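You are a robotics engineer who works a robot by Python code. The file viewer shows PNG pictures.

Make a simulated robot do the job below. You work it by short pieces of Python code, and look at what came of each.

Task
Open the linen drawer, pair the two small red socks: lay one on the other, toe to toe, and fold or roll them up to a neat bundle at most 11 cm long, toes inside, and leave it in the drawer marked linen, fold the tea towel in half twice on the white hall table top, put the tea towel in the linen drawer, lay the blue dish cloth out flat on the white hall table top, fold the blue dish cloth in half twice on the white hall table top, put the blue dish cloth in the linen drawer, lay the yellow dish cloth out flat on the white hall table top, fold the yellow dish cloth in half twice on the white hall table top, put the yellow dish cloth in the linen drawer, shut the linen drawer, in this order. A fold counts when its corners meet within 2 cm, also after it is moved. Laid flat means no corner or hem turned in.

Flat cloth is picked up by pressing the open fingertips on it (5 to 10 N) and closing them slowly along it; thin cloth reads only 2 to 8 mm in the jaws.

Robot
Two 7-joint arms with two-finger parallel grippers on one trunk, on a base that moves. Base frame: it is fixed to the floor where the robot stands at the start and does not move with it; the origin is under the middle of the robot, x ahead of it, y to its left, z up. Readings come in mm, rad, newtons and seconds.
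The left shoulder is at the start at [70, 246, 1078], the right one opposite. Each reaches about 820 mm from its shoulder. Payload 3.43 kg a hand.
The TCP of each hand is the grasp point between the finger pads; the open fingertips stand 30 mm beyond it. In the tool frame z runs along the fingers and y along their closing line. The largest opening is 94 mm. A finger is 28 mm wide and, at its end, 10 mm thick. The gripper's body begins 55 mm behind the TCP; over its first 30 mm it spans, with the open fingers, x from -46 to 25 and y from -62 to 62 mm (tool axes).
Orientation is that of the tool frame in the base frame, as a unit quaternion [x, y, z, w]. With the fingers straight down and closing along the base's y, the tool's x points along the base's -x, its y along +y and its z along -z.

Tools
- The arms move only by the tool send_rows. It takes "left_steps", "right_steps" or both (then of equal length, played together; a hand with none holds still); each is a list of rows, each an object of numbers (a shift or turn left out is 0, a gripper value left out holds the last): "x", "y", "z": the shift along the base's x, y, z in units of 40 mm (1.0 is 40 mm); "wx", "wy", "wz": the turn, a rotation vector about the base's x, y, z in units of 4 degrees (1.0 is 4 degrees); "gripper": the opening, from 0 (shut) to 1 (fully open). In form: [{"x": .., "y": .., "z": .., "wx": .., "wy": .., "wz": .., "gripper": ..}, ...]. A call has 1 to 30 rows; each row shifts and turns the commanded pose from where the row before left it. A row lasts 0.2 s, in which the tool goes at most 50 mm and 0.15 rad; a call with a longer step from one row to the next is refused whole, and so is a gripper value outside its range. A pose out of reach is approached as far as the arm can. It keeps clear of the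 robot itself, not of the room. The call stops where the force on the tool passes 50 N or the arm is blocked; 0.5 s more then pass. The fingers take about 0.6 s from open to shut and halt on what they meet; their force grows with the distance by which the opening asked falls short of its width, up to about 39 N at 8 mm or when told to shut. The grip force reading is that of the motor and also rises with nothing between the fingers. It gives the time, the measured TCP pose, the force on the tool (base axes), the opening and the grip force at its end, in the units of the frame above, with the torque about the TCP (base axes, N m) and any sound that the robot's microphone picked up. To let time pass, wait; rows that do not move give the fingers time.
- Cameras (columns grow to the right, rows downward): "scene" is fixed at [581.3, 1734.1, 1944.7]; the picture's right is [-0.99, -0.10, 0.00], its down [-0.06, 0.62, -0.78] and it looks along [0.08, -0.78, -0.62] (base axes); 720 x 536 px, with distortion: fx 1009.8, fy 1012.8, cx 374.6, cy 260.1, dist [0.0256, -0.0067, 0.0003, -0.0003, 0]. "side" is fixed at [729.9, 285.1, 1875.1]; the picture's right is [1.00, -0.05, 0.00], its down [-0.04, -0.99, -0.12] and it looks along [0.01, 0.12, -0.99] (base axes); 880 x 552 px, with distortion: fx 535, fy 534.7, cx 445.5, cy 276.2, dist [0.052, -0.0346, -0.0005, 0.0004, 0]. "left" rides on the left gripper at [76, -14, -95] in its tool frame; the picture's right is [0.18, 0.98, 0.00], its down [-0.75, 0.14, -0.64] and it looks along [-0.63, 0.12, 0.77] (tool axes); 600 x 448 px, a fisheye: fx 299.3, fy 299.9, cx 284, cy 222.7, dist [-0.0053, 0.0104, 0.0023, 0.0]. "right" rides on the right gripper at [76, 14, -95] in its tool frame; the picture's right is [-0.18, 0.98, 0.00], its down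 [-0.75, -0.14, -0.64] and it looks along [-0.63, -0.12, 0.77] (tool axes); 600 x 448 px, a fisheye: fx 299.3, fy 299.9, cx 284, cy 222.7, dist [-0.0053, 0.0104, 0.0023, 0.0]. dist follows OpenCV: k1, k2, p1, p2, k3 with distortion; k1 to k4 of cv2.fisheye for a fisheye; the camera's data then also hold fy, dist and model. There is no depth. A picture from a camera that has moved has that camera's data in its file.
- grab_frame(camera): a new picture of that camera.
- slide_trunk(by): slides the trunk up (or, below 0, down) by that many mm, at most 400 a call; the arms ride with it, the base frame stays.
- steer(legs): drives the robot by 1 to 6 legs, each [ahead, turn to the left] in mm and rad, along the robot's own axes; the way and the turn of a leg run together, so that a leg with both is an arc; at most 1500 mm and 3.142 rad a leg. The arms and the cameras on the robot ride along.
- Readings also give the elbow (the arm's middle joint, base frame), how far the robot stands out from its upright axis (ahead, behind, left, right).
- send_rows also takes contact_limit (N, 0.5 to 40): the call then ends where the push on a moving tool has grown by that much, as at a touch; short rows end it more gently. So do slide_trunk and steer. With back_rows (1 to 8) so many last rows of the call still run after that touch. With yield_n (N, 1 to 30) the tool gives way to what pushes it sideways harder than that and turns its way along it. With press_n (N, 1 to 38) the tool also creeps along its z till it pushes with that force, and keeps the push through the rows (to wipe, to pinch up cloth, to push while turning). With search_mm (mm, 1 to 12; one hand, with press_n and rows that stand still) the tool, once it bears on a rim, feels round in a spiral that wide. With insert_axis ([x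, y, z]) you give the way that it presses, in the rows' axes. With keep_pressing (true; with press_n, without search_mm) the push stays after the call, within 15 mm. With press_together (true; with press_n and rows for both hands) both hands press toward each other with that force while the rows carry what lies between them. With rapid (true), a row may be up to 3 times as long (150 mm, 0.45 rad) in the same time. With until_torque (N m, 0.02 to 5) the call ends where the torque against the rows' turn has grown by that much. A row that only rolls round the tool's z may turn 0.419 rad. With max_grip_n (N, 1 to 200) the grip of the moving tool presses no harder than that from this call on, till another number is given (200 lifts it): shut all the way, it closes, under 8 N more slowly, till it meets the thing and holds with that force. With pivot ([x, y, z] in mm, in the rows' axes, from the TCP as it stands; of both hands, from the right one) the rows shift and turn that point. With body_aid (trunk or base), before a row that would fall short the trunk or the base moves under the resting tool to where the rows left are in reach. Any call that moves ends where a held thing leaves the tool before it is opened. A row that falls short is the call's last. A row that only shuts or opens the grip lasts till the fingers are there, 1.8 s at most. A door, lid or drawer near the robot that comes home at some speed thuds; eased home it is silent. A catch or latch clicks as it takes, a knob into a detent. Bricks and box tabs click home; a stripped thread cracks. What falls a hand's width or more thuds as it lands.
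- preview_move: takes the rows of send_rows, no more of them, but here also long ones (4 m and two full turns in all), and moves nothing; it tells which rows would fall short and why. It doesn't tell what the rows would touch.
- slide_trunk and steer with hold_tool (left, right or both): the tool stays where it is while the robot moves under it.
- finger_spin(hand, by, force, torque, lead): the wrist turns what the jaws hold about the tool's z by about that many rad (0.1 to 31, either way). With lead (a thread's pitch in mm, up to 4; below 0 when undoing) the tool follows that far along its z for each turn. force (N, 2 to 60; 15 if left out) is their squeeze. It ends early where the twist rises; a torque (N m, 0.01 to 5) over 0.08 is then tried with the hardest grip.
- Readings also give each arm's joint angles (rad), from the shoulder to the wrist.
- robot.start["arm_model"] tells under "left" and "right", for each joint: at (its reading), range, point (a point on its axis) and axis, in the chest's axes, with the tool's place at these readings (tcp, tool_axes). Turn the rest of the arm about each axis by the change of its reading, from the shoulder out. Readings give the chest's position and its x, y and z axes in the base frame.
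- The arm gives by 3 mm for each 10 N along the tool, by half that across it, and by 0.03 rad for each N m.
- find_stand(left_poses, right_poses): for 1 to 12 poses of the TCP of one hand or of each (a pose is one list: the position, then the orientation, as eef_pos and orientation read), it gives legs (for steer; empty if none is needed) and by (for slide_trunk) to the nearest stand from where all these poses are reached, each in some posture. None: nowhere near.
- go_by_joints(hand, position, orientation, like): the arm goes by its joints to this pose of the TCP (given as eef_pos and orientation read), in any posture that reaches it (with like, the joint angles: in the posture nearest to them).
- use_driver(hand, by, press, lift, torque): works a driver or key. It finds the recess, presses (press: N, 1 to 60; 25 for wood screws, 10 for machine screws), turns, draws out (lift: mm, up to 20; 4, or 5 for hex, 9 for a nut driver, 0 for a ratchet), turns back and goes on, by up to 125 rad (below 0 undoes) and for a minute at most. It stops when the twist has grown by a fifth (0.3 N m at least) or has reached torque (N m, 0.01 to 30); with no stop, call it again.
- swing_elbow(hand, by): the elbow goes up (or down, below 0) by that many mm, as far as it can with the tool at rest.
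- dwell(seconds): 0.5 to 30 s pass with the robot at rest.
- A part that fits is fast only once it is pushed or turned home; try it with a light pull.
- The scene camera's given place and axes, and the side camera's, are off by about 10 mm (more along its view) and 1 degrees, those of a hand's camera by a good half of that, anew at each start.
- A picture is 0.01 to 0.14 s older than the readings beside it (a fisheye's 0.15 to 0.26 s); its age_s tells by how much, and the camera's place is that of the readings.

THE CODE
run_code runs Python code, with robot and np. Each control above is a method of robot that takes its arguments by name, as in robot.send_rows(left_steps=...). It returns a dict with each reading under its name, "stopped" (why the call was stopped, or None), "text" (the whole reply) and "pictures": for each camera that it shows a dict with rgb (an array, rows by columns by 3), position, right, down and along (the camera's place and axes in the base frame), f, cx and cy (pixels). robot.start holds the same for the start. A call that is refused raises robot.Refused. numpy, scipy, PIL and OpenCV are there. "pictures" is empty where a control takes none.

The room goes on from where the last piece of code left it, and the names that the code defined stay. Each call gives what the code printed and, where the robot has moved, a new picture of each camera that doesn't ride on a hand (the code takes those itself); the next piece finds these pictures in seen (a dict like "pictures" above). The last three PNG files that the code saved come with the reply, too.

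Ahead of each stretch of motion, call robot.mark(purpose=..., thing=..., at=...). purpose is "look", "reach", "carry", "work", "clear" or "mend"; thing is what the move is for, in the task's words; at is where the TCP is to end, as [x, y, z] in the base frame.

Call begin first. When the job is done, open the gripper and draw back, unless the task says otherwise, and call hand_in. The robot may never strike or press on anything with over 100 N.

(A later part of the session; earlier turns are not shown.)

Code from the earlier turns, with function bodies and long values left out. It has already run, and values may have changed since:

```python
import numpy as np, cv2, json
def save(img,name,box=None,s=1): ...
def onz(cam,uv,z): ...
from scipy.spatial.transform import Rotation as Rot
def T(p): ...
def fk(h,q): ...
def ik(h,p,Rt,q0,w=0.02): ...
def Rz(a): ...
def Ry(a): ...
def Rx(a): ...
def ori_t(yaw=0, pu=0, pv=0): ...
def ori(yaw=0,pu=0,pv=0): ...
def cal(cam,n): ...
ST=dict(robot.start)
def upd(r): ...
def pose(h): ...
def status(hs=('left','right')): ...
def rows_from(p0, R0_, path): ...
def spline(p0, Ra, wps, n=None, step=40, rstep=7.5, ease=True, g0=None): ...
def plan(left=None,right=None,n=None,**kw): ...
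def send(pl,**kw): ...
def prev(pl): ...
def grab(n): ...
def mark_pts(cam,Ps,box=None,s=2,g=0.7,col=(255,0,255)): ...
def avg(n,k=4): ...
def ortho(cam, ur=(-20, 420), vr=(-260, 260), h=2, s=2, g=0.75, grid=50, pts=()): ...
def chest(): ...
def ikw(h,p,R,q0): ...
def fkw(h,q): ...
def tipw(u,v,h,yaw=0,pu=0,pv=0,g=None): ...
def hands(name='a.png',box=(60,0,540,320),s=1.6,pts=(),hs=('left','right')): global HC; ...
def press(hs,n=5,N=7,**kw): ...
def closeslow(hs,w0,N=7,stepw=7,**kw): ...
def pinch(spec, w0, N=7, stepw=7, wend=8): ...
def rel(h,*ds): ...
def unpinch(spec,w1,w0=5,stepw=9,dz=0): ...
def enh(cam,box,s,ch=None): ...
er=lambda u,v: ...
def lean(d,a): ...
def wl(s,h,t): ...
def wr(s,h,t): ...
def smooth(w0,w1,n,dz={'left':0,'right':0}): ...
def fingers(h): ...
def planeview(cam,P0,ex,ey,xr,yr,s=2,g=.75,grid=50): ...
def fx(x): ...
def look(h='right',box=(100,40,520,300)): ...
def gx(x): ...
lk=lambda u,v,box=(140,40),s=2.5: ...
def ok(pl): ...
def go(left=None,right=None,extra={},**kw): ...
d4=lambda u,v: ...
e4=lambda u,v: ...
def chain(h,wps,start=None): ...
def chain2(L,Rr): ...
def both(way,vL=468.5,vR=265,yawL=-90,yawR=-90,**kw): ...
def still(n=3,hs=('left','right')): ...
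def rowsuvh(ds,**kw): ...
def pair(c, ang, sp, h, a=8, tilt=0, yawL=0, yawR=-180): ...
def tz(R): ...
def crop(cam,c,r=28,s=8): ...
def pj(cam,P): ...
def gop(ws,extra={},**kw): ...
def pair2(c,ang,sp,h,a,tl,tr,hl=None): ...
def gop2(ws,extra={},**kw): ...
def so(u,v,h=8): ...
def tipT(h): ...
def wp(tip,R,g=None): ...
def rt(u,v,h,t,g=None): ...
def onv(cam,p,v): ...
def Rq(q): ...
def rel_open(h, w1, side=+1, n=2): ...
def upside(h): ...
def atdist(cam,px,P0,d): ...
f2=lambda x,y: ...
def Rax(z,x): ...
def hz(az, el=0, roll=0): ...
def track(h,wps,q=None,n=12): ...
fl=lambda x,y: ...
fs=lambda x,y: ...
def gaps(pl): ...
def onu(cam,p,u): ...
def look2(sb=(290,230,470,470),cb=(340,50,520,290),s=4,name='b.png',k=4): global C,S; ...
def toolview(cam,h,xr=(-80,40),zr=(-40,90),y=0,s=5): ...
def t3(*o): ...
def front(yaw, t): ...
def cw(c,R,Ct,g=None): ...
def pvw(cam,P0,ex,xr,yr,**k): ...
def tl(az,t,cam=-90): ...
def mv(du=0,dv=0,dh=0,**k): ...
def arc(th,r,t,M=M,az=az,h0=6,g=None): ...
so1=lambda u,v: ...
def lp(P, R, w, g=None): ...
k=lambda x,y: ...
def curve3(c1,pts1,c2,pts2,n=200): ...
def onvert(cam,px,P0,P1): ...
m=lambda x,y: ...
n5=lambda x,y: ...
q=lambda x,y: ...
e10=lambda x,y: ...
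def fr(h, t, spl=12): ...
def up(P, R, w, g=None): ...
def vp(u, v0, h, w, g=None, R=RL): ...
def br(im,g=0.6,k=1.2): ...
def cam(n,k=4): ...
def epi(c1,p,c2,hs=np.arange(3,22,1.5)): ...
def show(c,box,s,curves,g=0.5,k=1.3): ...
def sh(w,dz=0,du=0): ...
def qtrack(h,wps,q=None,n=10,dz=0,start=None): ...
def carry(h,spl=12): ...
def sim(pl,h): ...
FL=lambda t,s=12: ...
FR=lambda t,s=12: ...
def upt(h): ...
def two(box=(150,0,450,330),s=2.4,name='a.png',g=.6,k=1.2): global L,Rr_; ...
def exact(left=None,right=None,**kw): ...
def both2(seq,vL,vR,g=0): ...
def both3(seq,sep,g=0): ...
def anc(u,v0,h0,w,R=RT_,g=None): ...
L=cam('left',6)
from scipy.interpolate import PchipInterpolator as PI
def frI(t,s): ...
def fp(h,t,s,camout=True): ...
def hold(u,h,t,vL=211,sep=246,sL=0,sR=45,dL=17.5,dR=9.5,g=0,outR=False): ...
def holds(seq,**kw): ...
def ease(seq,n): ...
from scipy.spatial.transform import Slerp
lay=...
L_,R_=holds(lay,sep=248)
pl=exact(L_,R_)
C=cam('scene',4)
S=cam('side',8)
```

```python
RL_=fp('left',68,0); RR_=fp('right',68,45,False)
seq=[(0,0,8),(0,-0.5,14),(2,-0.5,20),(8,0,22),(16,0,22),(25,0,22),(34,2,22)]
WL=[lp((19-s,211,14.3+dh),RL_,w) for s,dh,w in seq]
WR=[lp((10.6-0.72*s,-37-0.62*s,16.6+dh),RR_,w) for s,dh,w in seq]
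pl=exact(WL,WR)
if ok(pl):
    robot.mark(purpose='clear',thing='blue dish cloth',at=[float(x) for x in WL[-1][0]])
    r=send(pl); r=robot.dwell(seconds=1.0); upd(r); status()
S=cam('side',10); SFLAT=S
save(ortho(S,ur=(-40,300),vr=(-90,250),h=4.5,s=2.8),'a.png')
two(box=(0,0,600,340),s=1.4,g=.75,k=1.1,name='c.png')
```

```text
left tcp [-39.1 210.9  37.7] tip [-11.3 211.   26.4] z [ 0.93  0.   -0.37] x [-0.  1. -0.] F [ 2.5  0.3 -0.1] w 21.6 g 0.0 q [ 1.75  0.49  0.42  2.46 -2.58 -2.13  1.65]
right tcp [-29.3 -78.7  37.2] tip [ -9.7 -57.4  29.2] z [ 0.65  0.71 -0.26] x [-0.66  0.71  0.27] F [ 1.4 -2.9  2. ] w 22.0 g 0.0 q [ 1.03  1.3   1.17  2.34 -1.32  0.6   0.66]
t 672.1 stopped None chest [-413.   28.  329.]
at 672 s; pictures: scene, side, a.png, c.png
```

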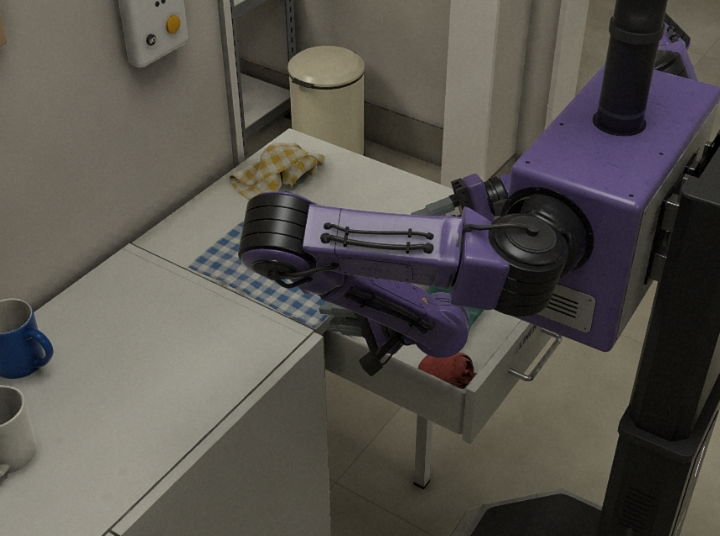

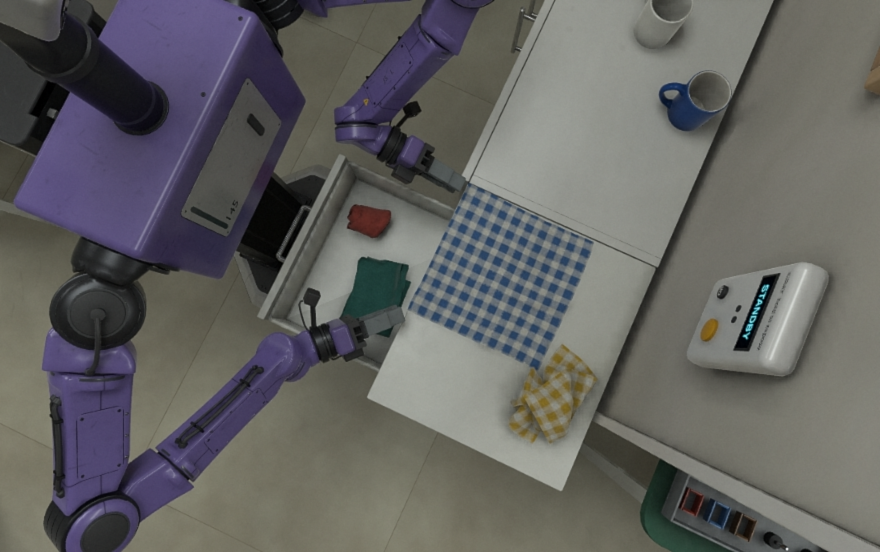

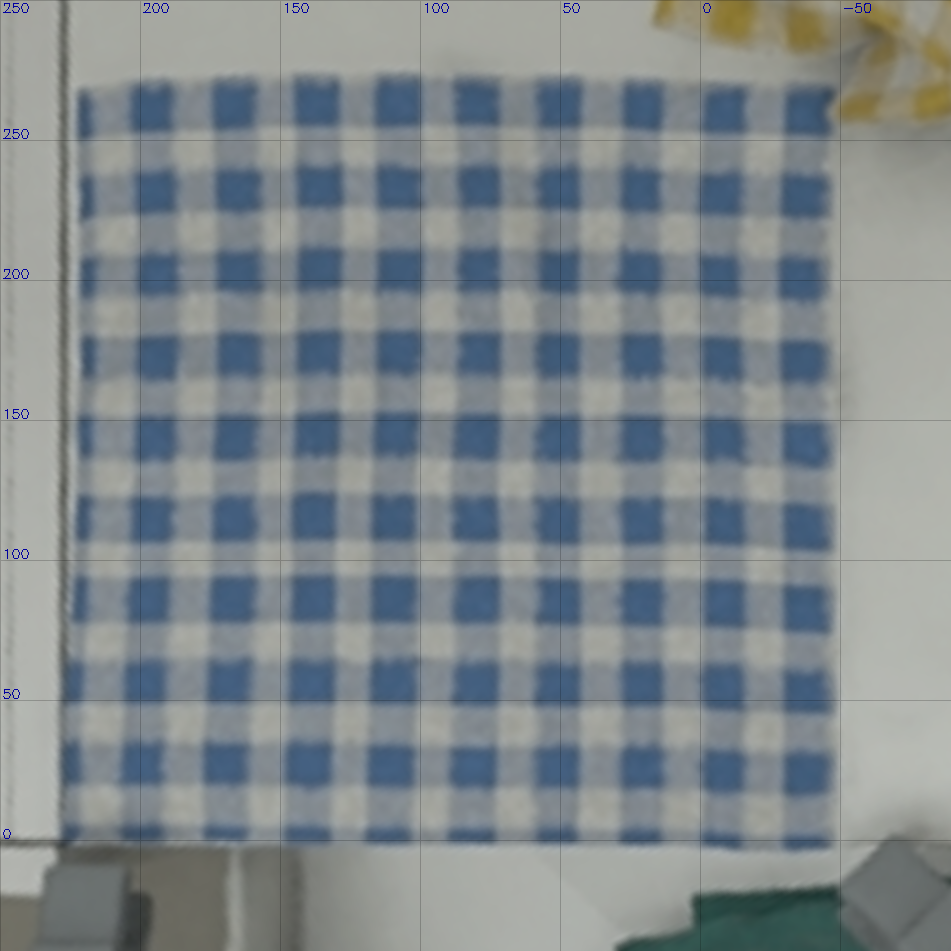

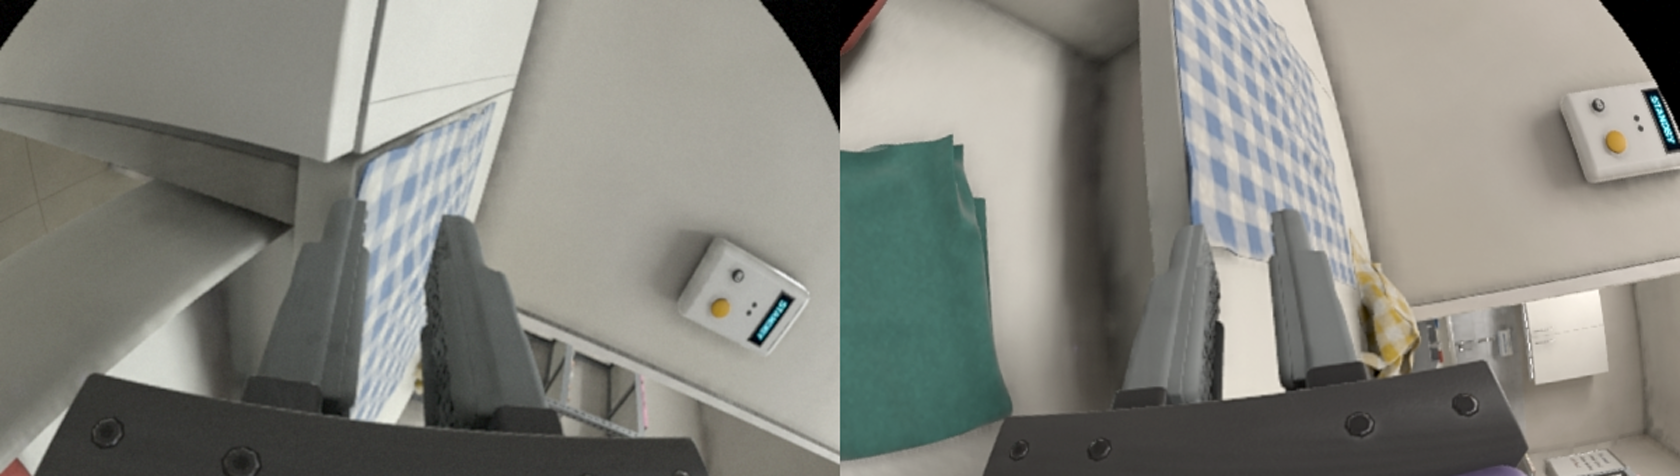

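```python
F0={h:np.array(ST[h+'_wrist_force']) for h in ('left','right')}
RL_=fp('left',68,0); RR_=fp('right',68,0,False)
def sl(Ra,Rb,s): return Slerp([0,1],Rot.from_matrix([Ra,Rb]))(s).as_matrix()
Rr0=pose('right')[1]
WL=[lp((-10,210,22),RL_,22),lp((0,209,25),RL_,22),lp((10,208,25),RL_,22),lp((18,208,24),RL_,22),lp((22,208,21),RL_,22),lp((24,208,18),RL_,22),lp((24,208,15.5),RL_,22),lp((24,208,14),RL_,22)]
WR=[lp((-10,-53,23),sl(Rr0,RR_,.17),22),lp((0,-46,25),sl(Rr0,RR_,.35),22),lp((9,-39,25),sl(Rr0,RR_,.53),22),lp((16,-33,24),sl(Rr0,RR_,.71),22),lp((20,-29,22),sl(Rr0,RR_,.88),22),lp((22,-28,18),RR_,22),lp((22,-28,15.5),RR_,22),lp((22,-28,14),RR_,22)]
pl=exact(WL,WR)
if ok(pl):
    robot.mark(purpose='reach',thing='blue dish cloth',at=[float(x) for x in WL[-1][0]])
    r=send(pl); status()
for h in F0: print(h,np.round(np.array(ST[h+'_wrist_force'])-F0[h],1),np.round(upt(h)[1],1))
two(box=(150,50,450,280),s=2.4,g=.75,k=1.1,name='c.png')
```

```text
left tcp [  0.5 208.   36.1] tip [ 28.3 207.9  24.9] z [ 0.93 -0.   -0.37] x [-0.    1.   -0.01] F [1.2 0.3 3.4] w 21.2 g 0.1 q [ 1.83  0.44  0.42  2.37 -2.6  -1.95  1.6 ]
right tcp [ -1.2 -28.5  35.6] tip [ 26.6 -28.5  24.3] z [ 0.93 -0.   -0.38] x [-0.    1.   -0.01] F [ 0.5 -2.7  4.4] w 22.0 g 0.0 q [ 0.92  0.63  1.32  2.23 -1.12  2.1  -0.53]
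t 674.1 stopped None chest [-413.   28.  329.]
left [-1.2  0.6  3.5] [ 24.4 207.9  15. ]
right [-0.7  0.6  2.4] [ 22.4 -28.6  14.1]
at 674 s; pictures: scene, side, c.png
```

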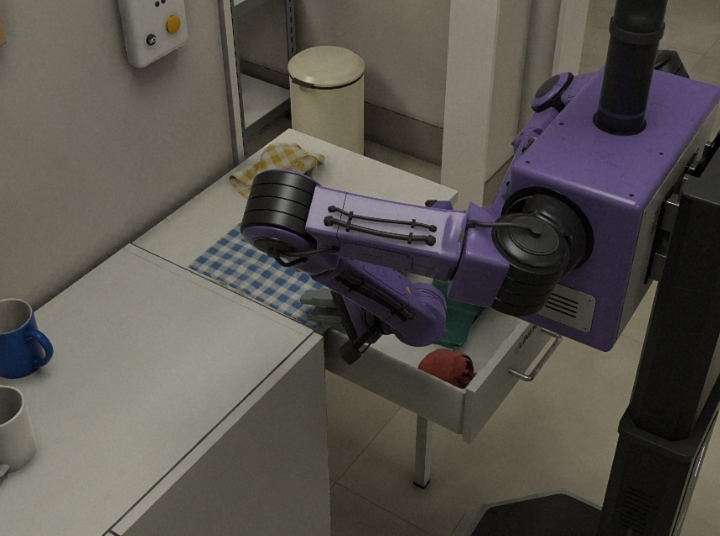

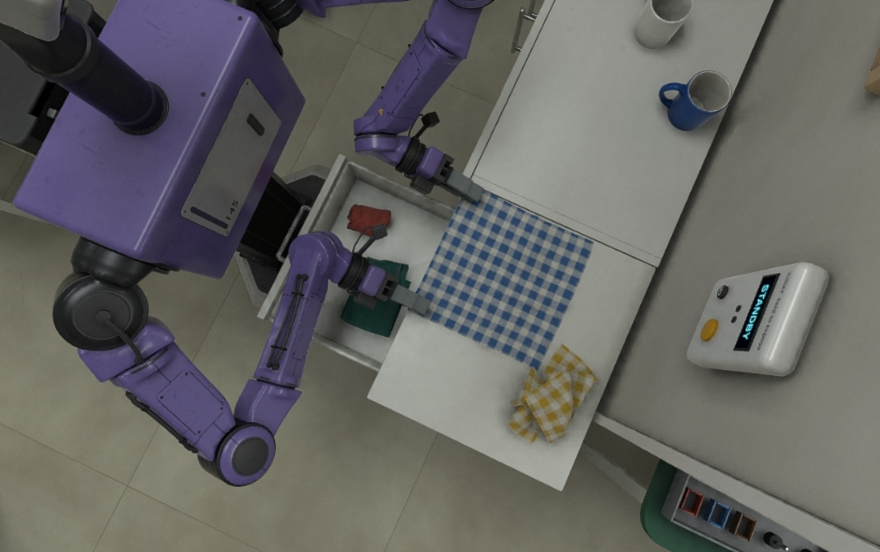

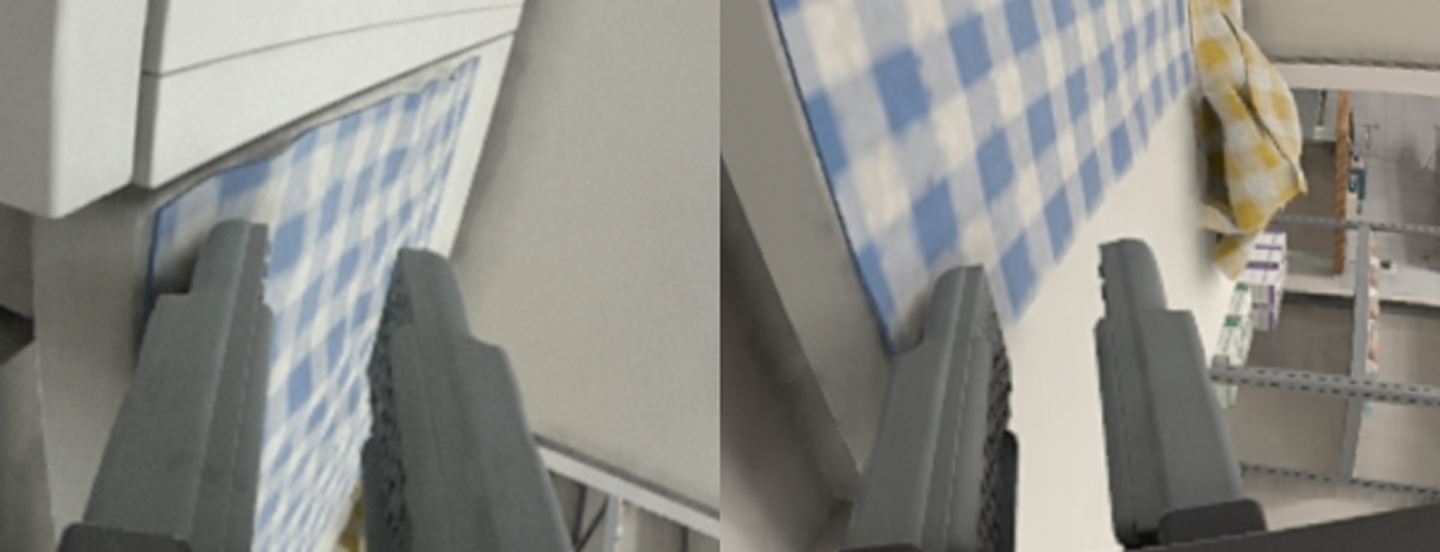

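```python
robot.mark(purpose='reach',thing='blue dish cloth',at=[float(x) for x in wp((-4,208,5),fp('left',76,0))[0]])
r=send(dict(left_steps=[mv(-4,0,0),mv(-6,0,0),mv(-6,0,0),mv(-4,0,0)],right_steps=[mv(-4,0,0),mv(-5.5,0,0),mv(-5.5,0,0),mv(-3.5,0,0)]))
seq=[(4,19,22,70),(-2,22,22,73),(-13,22,22,76),(-24,19,24,78),(-31,9,26,78),(-32,-3,28,77),(-28,-11,28,76)]
WL=[lp((u,208,h),fp('left',t,0),w) for u,h,w,t in seq];WR=[lp((u,-28,h),fp('right',t,0,False),w) for u,h,w,t in seq]
pl=exact(WL,WR)
if ok(pl): r=send(pl); status()
S=cam('side',10)
save(ortho(S,ur=(-60,280),vr=(-90,250),h=4.5,s=2.8),'a.png')
two(box=(150,50,450,280),s=2.4,g=.75,k=1.1,name='c.png')
```

```text
left tcp [-53.6 208.1   9.6] tip [-24.5 208.    2.2] z [ 0.97 -0.   -0.25] x [0.01 1.   0.  ] F [2.4 0.9 1. ] w 29.2 g 0.0 q [ 1.51  0.47  0.43  2.33 -2.59 -2.44  1.82]
right tcp [-53.7 -27.9   9.8] tip [-24.6 -27.9   2.4] z [ 0.97 -0.   -0.25] x [0. 1. 0.] F [-0.4 -3.5  4.6] w 28.1 g 0.0 q [ 0.81  0.56  1.17  2.17 -1.55  2.31 -0.58]
t 677.5 stopped None chest [-413.   28.  330.]
at 678 s; pictures: scene, side, a.png, c.png
```

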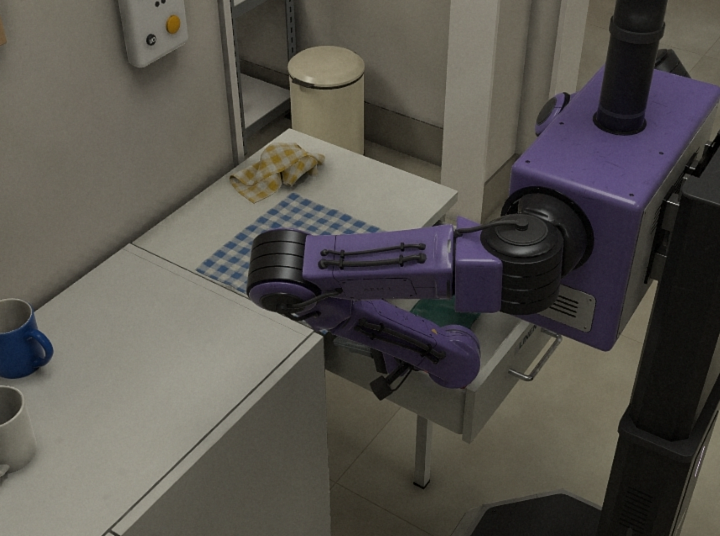

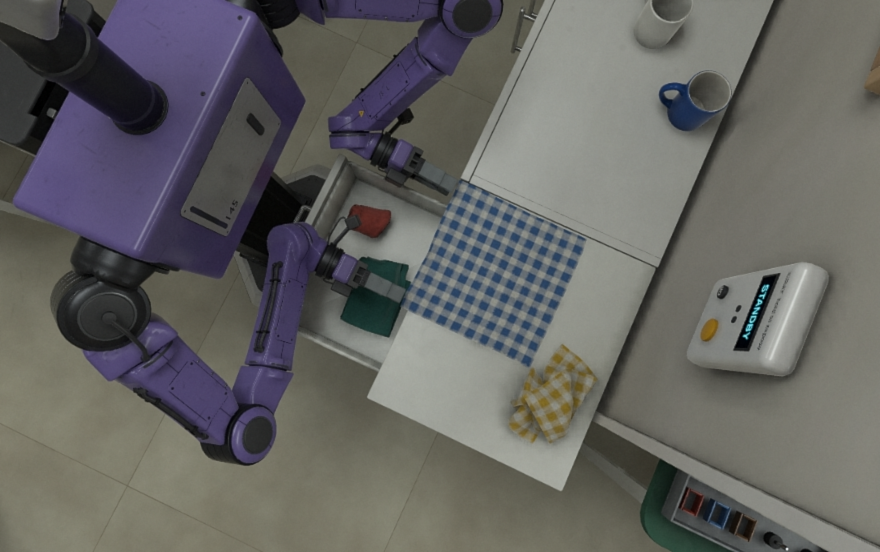

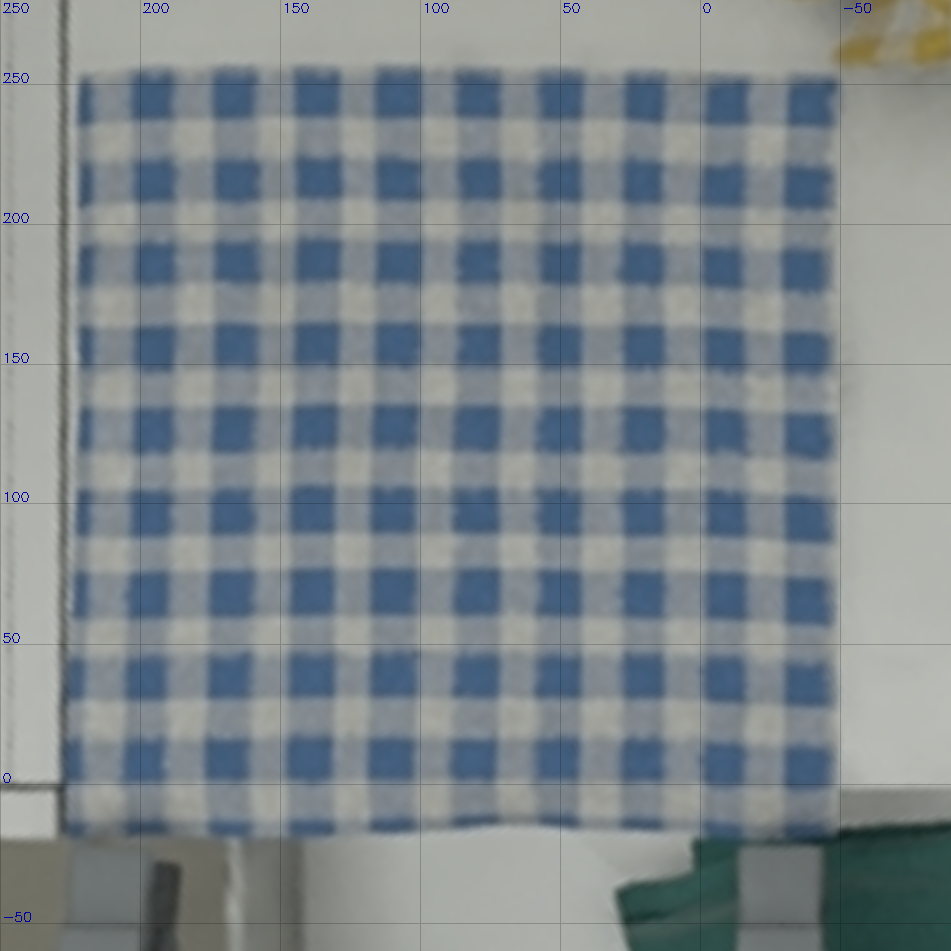

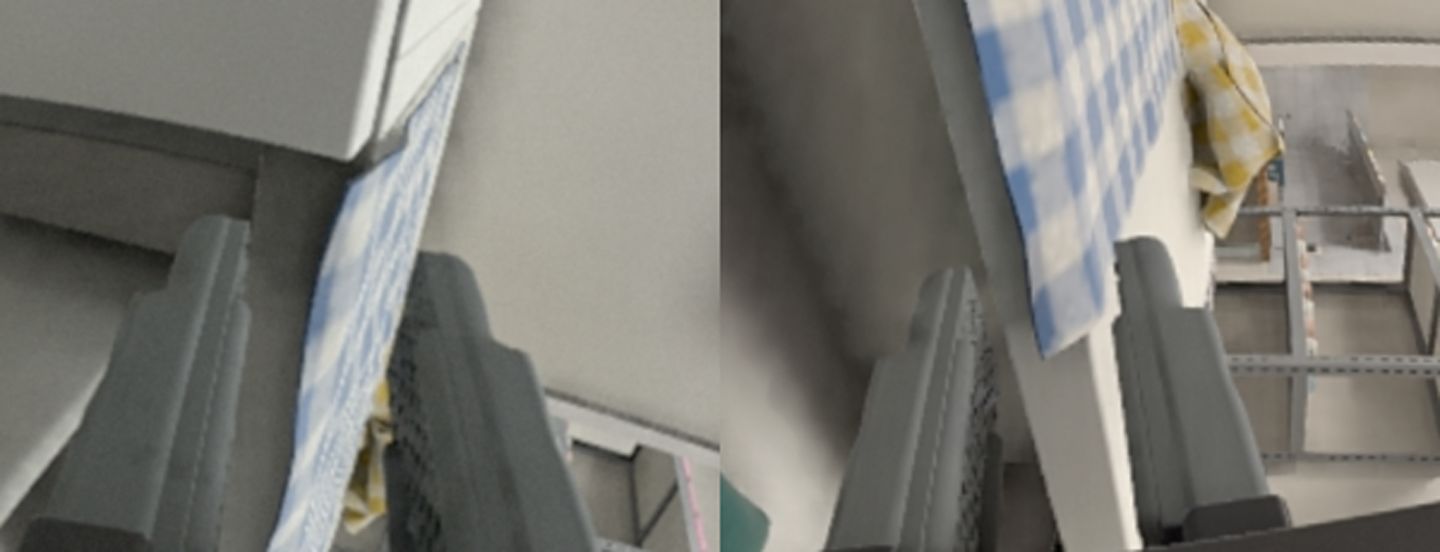

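```python
seq=[(-15,3,26),(-7,4,24),(-3.6,4.5,18),(-3.6,5,9),(-3.6,5,0),(-3.6,5,0),(-3.6,5,0)]
WL=[wp((u,208,h),fp('left',76,0),w) for u,h,w in seq];WR=[wp((u,-28,h),fp('right',76,0,False),w) for u,h,w in seq]
r=send(exact(WL,WR)); status()
S=cam('side',10)
save(ortho(S,ur=(-60,120),vr=(-90,250),h=5,s=3.5),'a.png')
two(box=(150,50,450,280),s=2.4,g=.75,k=1.1,name='c.png')
def H1(u,h,t,vL=187,sep=236,g=0): return hold(u,h,t,vL=vL,sep=sep,sL=0,sR=0,dL=16,dR=16,g=g)
def path(kn,n,easeit=True):
    kn=np.array(kn,float); d=np.r_[0,np.cumsum(np.maximum(np.linalg.norm(np.diff(kn[:,:2],axis=0),axis=1),3.0*np.abs(np.diff(kn[:,2]))))]
    f=PI(d/d[-1],kn); s=np.linspace(0,1,n+1)[1:]
    if easeit: s=0.6*s+0.4*(0.5-0.5*np.cos(np.pi*s))
    return [tuple(x) for x in f(s)]
lift=path([(-19.1,8.9,76,208),(-5,27,72,206),(30,62,55,200),(55,140,28,192),(35,222,10,188),(-10,260,3,187),(-34,258,0,187)],24)
x=[H1(*s) for s in lift]; pl=exact([a for a,b in x],[b for a,b in x]); print(ok(pl))
comb=path([(-34,258,0,187),(0,254,0,187),(50,245,0,187),(100,222,0,187),(150,185,2,187),(200,150,5,187),(250,132,10,187)],20)
y=[H1(*s) for s in comb]; print(chain2([a for a,b in x[2::3]+y[1::3]],[b for a,b in x[2::3]+y[1::3]]))
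```

```text
left tcp [-33.  207.7  13. ] tip [ -3.9 207.8   5.7] z [ 0.97  0.   -0.24] x [-0.  1.  0.] F [2.8 0.5 3.6] w 1.8 g 39.0 q [ 1.57  0.44  0.43  2.3  -2.58 -2.36  1.8 ]
right tcp [-32.7 -27.4  12.1] tip [ -3.6 -27.5   4.9] z [ 0.97 -0.   -0.24] x [ 0.  1. -0.] F [-0.2 -2.9  3.7] w 6.8 g 27.3 q [ 0.86  0.56  1.18  2.15 -1.46  2.26 -0.53]
t 679.6 stopped None chest [-413.   28.  330.]
True
every row is in reach
at 680 s; pictures: scene, side, a.png, c.png
```

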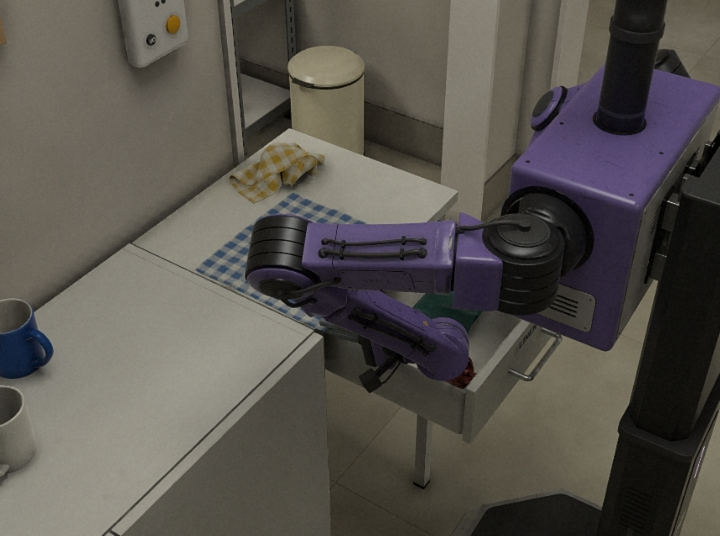

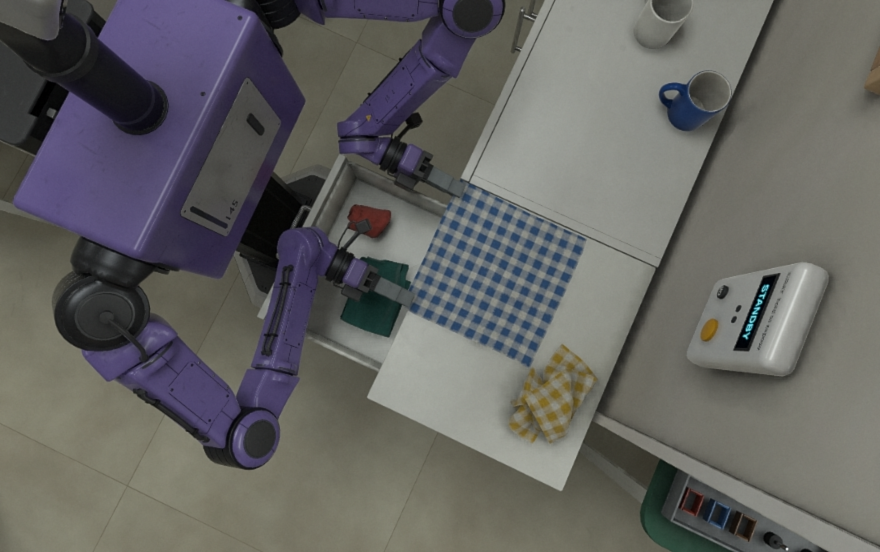

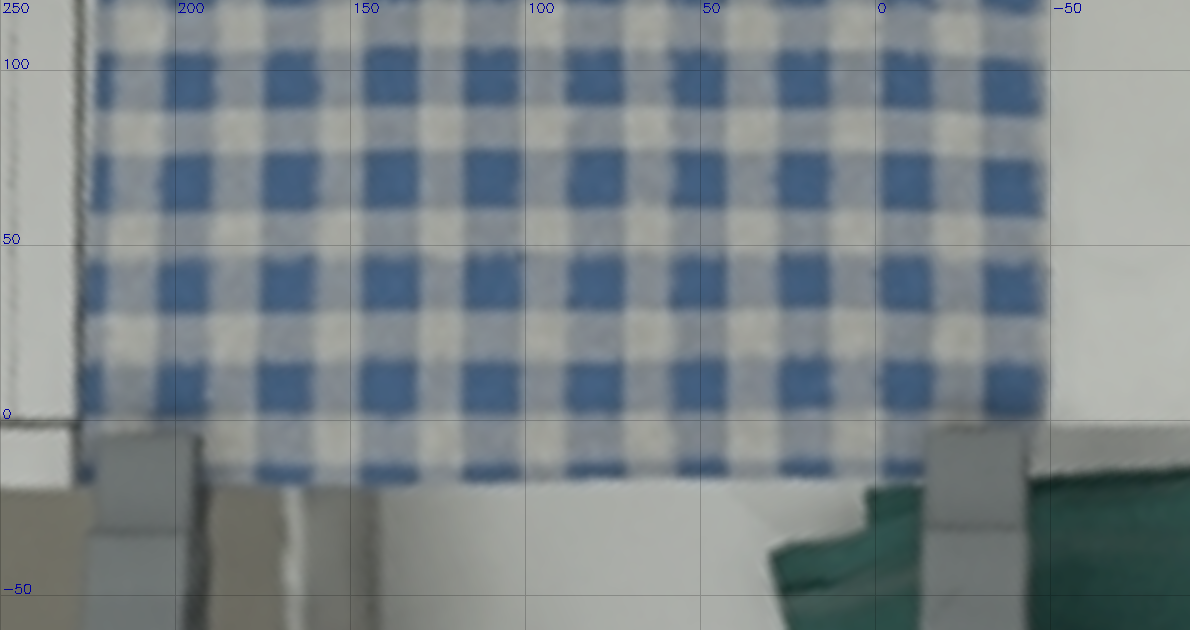

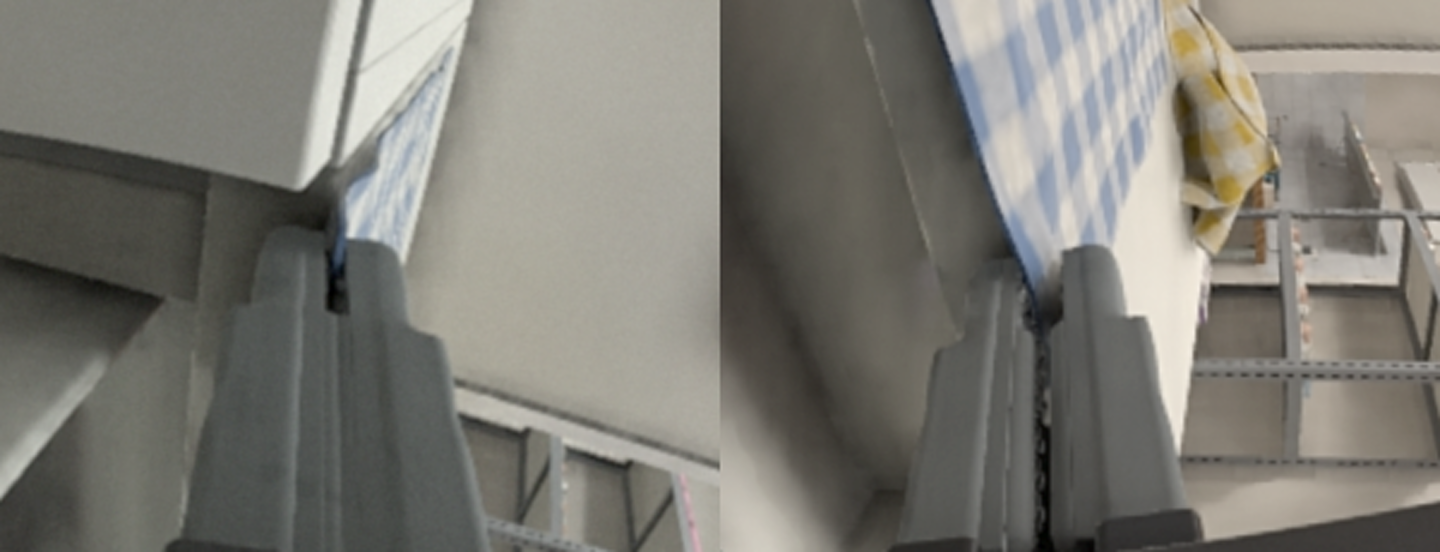

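```python
print(r['text'][-700:])
r=send(dict(right_steps=[{'gripper':0},{}])); status()
two(box=(150,50,450,280),s=2.4,g=.75,k=1.1,name='c.png')
```

```text
, 0.409, 0.32, 0.527]
right_wrist_force: [-1.5, -2.5, 3.7]
right_mean force: [-1.83, -2.74, 3.94]
right_torque: [0.28, 0.43, 0.42]
right_grip_width: 6.8
right_grasp_force: 27.3
right_joint angles: [0.86, 0.564, 1.176, 2.15, -1.459, 2.258, -0.529]
right_elbow: [401.0, 140.0, 999.0]
left joints allow a turn about the tool's z of: [2.618, -1.396]
right joints allow a turn about the tool's z of: [3.491, -3.491]
trunk travel left (down, up): [-756.0, 84.0]
robot x, y, heading: [322.4, 590.1, -0.439]
stands out: [420.0, 270.0, 430.0, 450.0]
chest position: [328.3, 592.6, 1176.9]
chest axes: [[0.9042, -0.4272, 0.0001], [0.4272, 0.9042, 0.0], [-0.0001, 0.0, 1.0]]
stops so far: 1, the hardest at 59 N
left tcp [-33.  207.7  13. ] tip [ -3.9 207.8   5.7] z [ 0.97  0.   -0.24] x [-0.  1.  0.] F [2.7 0.6 3.7] w 1.8 g 38.9 q [ 1.57  0.44  0.43  2.3  -2.58 -2.36  1.8 ]
right tcp [-32.7 -27.6  12.2] tip [ -3.6 -27.7   5. ] z [ 0.97 -0.   -0.24] x [ 0.  1. -0.] F [-0.8 -3.   4. ] w 6.8 g 27.8 q [ 0.86  0.56  1.18  2.15 -1.46  2.26 -0.53]
t 680.1 stopped None chest [-413.   28.  330.]
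at 680 s; pictures: scene, side, c.png
```

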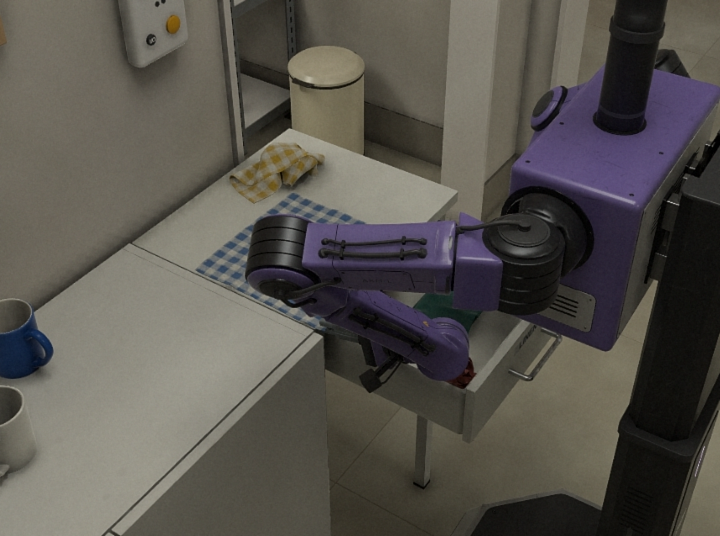

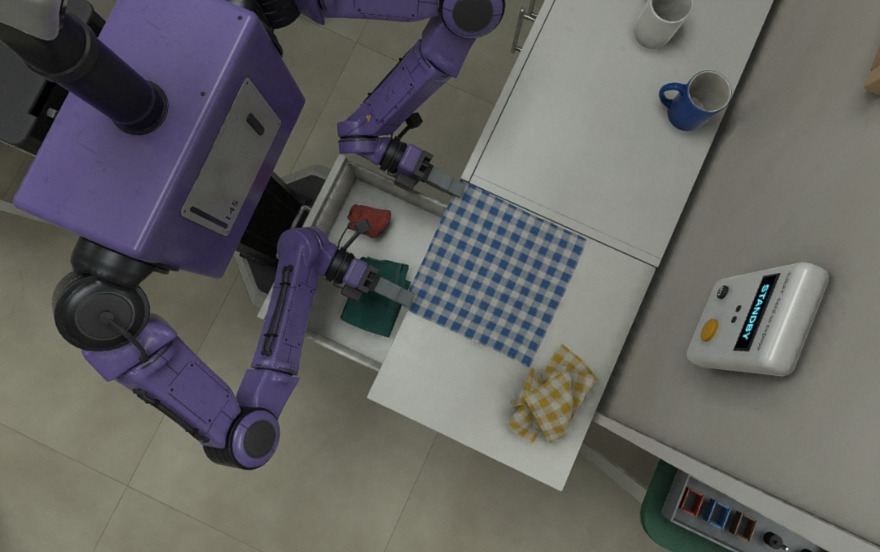

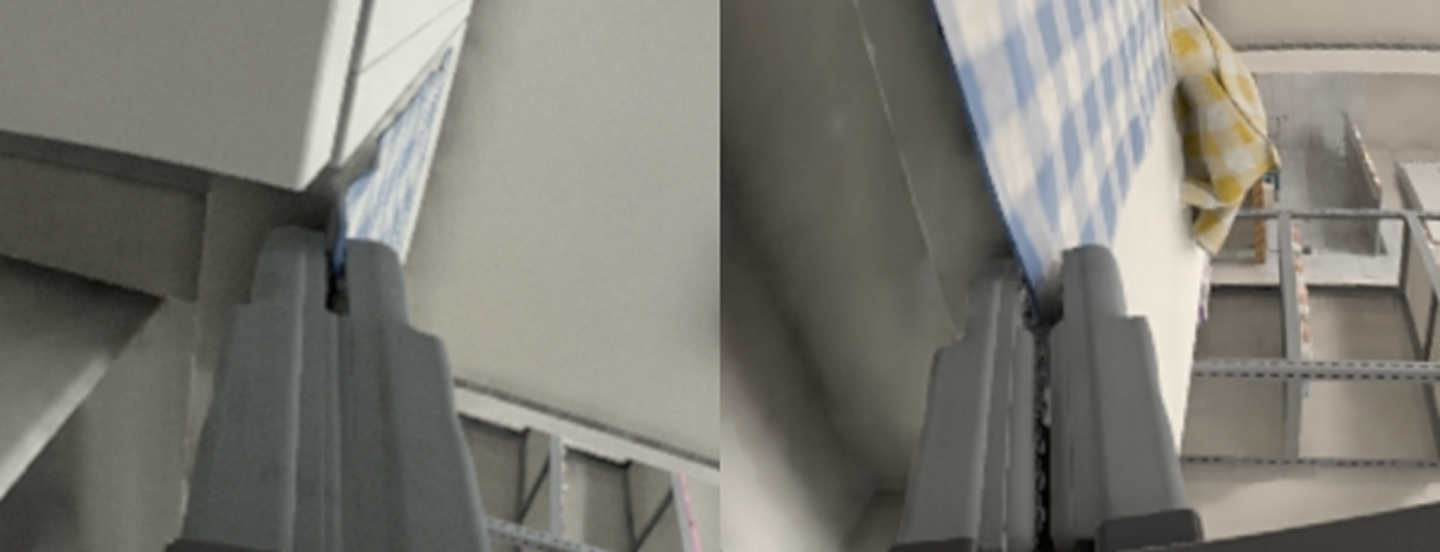

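```python
Rr_=cam('right',12)
save(br(Rr_['rgb'],.6,1.2),'a.png',box=(245,130,325,230),s=10)
```

```text
at 680 s; pictures: a.png
```

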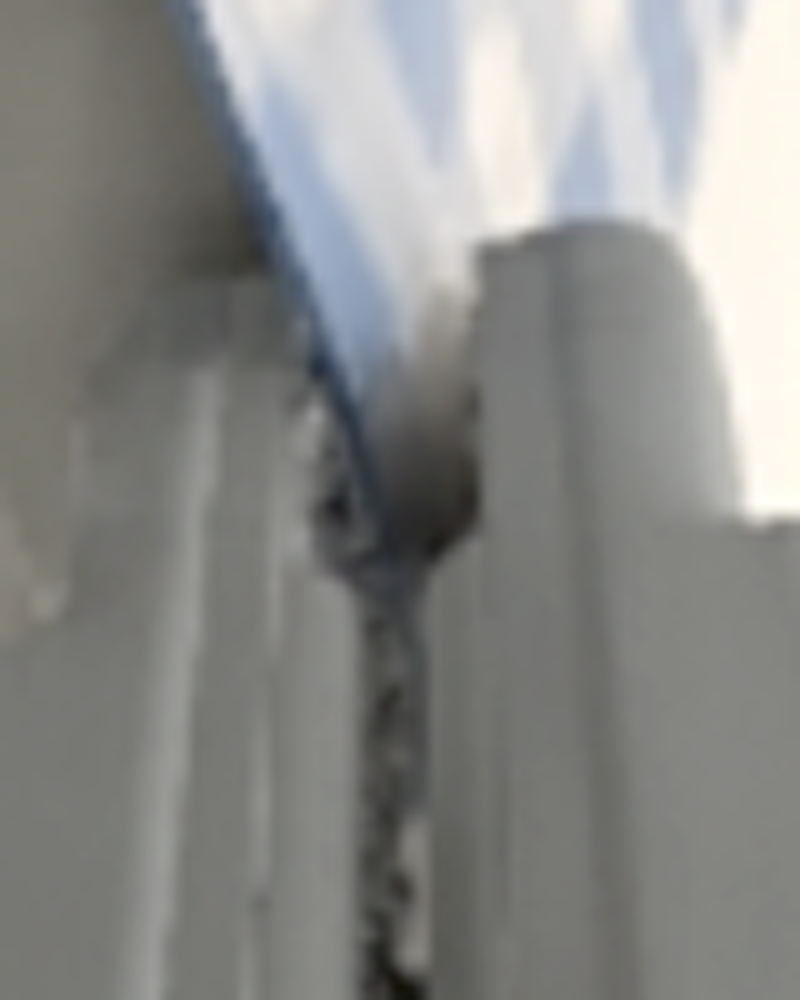

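```python
robot.mark(purpose='work',thing='blue dish cloth',at=[float(x) for x in H1(60,22,66)[0][0]])
r=send(dict(left_steps=[mv(-1.5,0,1.5),mv(0,0,5),mv(2,0,6)],right_steps=[mv(-1.5,0,1.5),mv(0,0,5),mv(2,0,6)])); status()
two(box=(150,50,450,280),s=2.4,g=.75,k=1.1,name='c.png')
```

```text
left tcp [-32.7 207.8  24.7] tip [ -3.6 207.9  17.3] z [ 0.97  0.   -0.24] x [-0.  1.  0.] F [ 2.4 -0.   0.2] w 1.8 g 38.6 q [ 1.61  0.45  0.43  2.34 -2.57 -2.35  1.79]
right tcp [-32.5 -27.9  24.7] tip [ -3.4 -28.   17.4] z [ 0.97 -0.   -0.24] x [ 0.  1. -0.] F [-0.  -3.4  4.3] w 6.8 g 27.2 q [ 0.86  0.58  1.2   2.19 -1.46  2.26 -0.57]
t 681.2 stopped None chest [-413.   28.  330.]
at 681 s; pictures: scene, side, c.png
```

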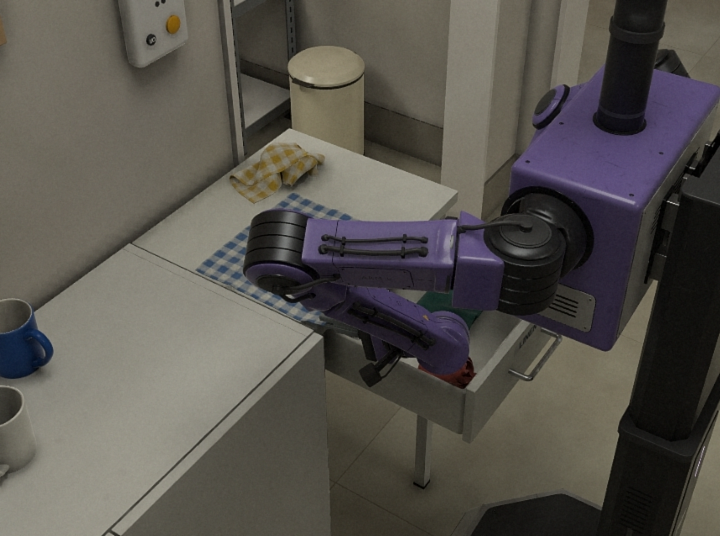

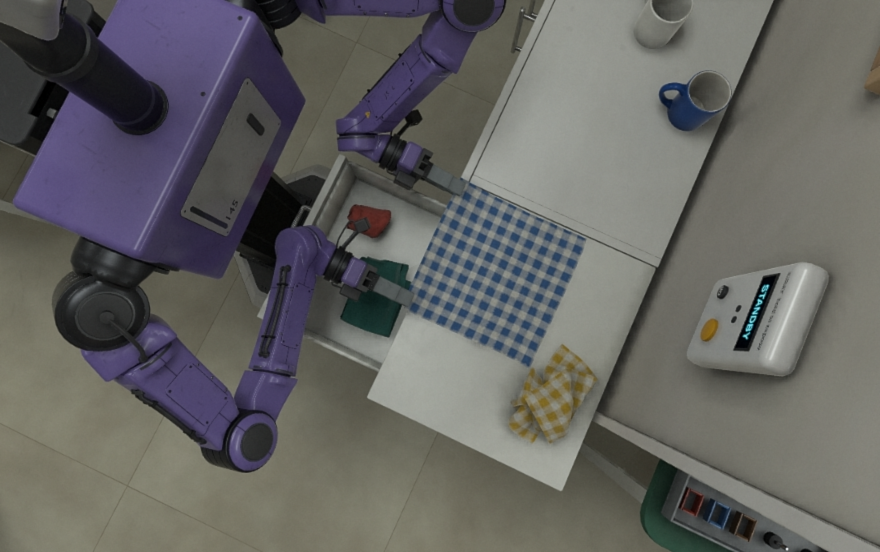

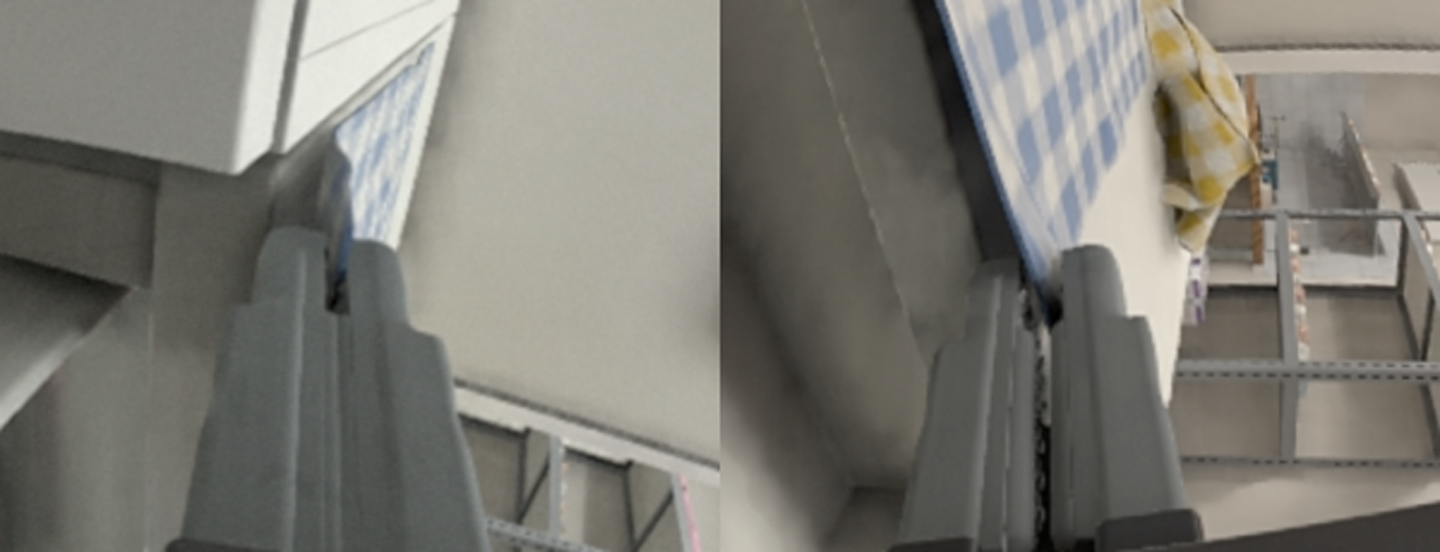

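```python
robot.mark(purpose='mend',thing='blue dish cloth',at=[float(x) for x in pose('right')[0]])
r=send(dict(right_steps=[dict(mv(0,0,2),gripper=15/94),{},dict(mv(0,0,-2),gripper=0),{},{},{}])); status()
two(box=(150,50,450,280),s=2.4,g=.75,k=1.1,name='c.png')
```

```text
left tcp [-32.7 207.7  24.8] tip [ -3.6 207.8  17.4] z [ 0.97  0.   -0.24] x [-0.  1.  0.] F [2.3 0.2 0.2] w 1.8 g 38.6 q [ 1.61  0.45  0.43  2.34 -2.57 -2.35  1.79]
right tcp [-32.2 -27.9  24.5] tip [ -3.1 -28.   17.2] z [ 0.97 -0.   -0.24] x [ 0.  1. -0.] F [-0.3 -3.4  3.9] w 1.8 g 38.9 q [ 0.86  0.58  1.2   2.19 -1.46  2.26 -0.57]
t 682.5 stopped None chest [-413.   28.  330.]
at 683 s; pictures: scene, side, c.png
```

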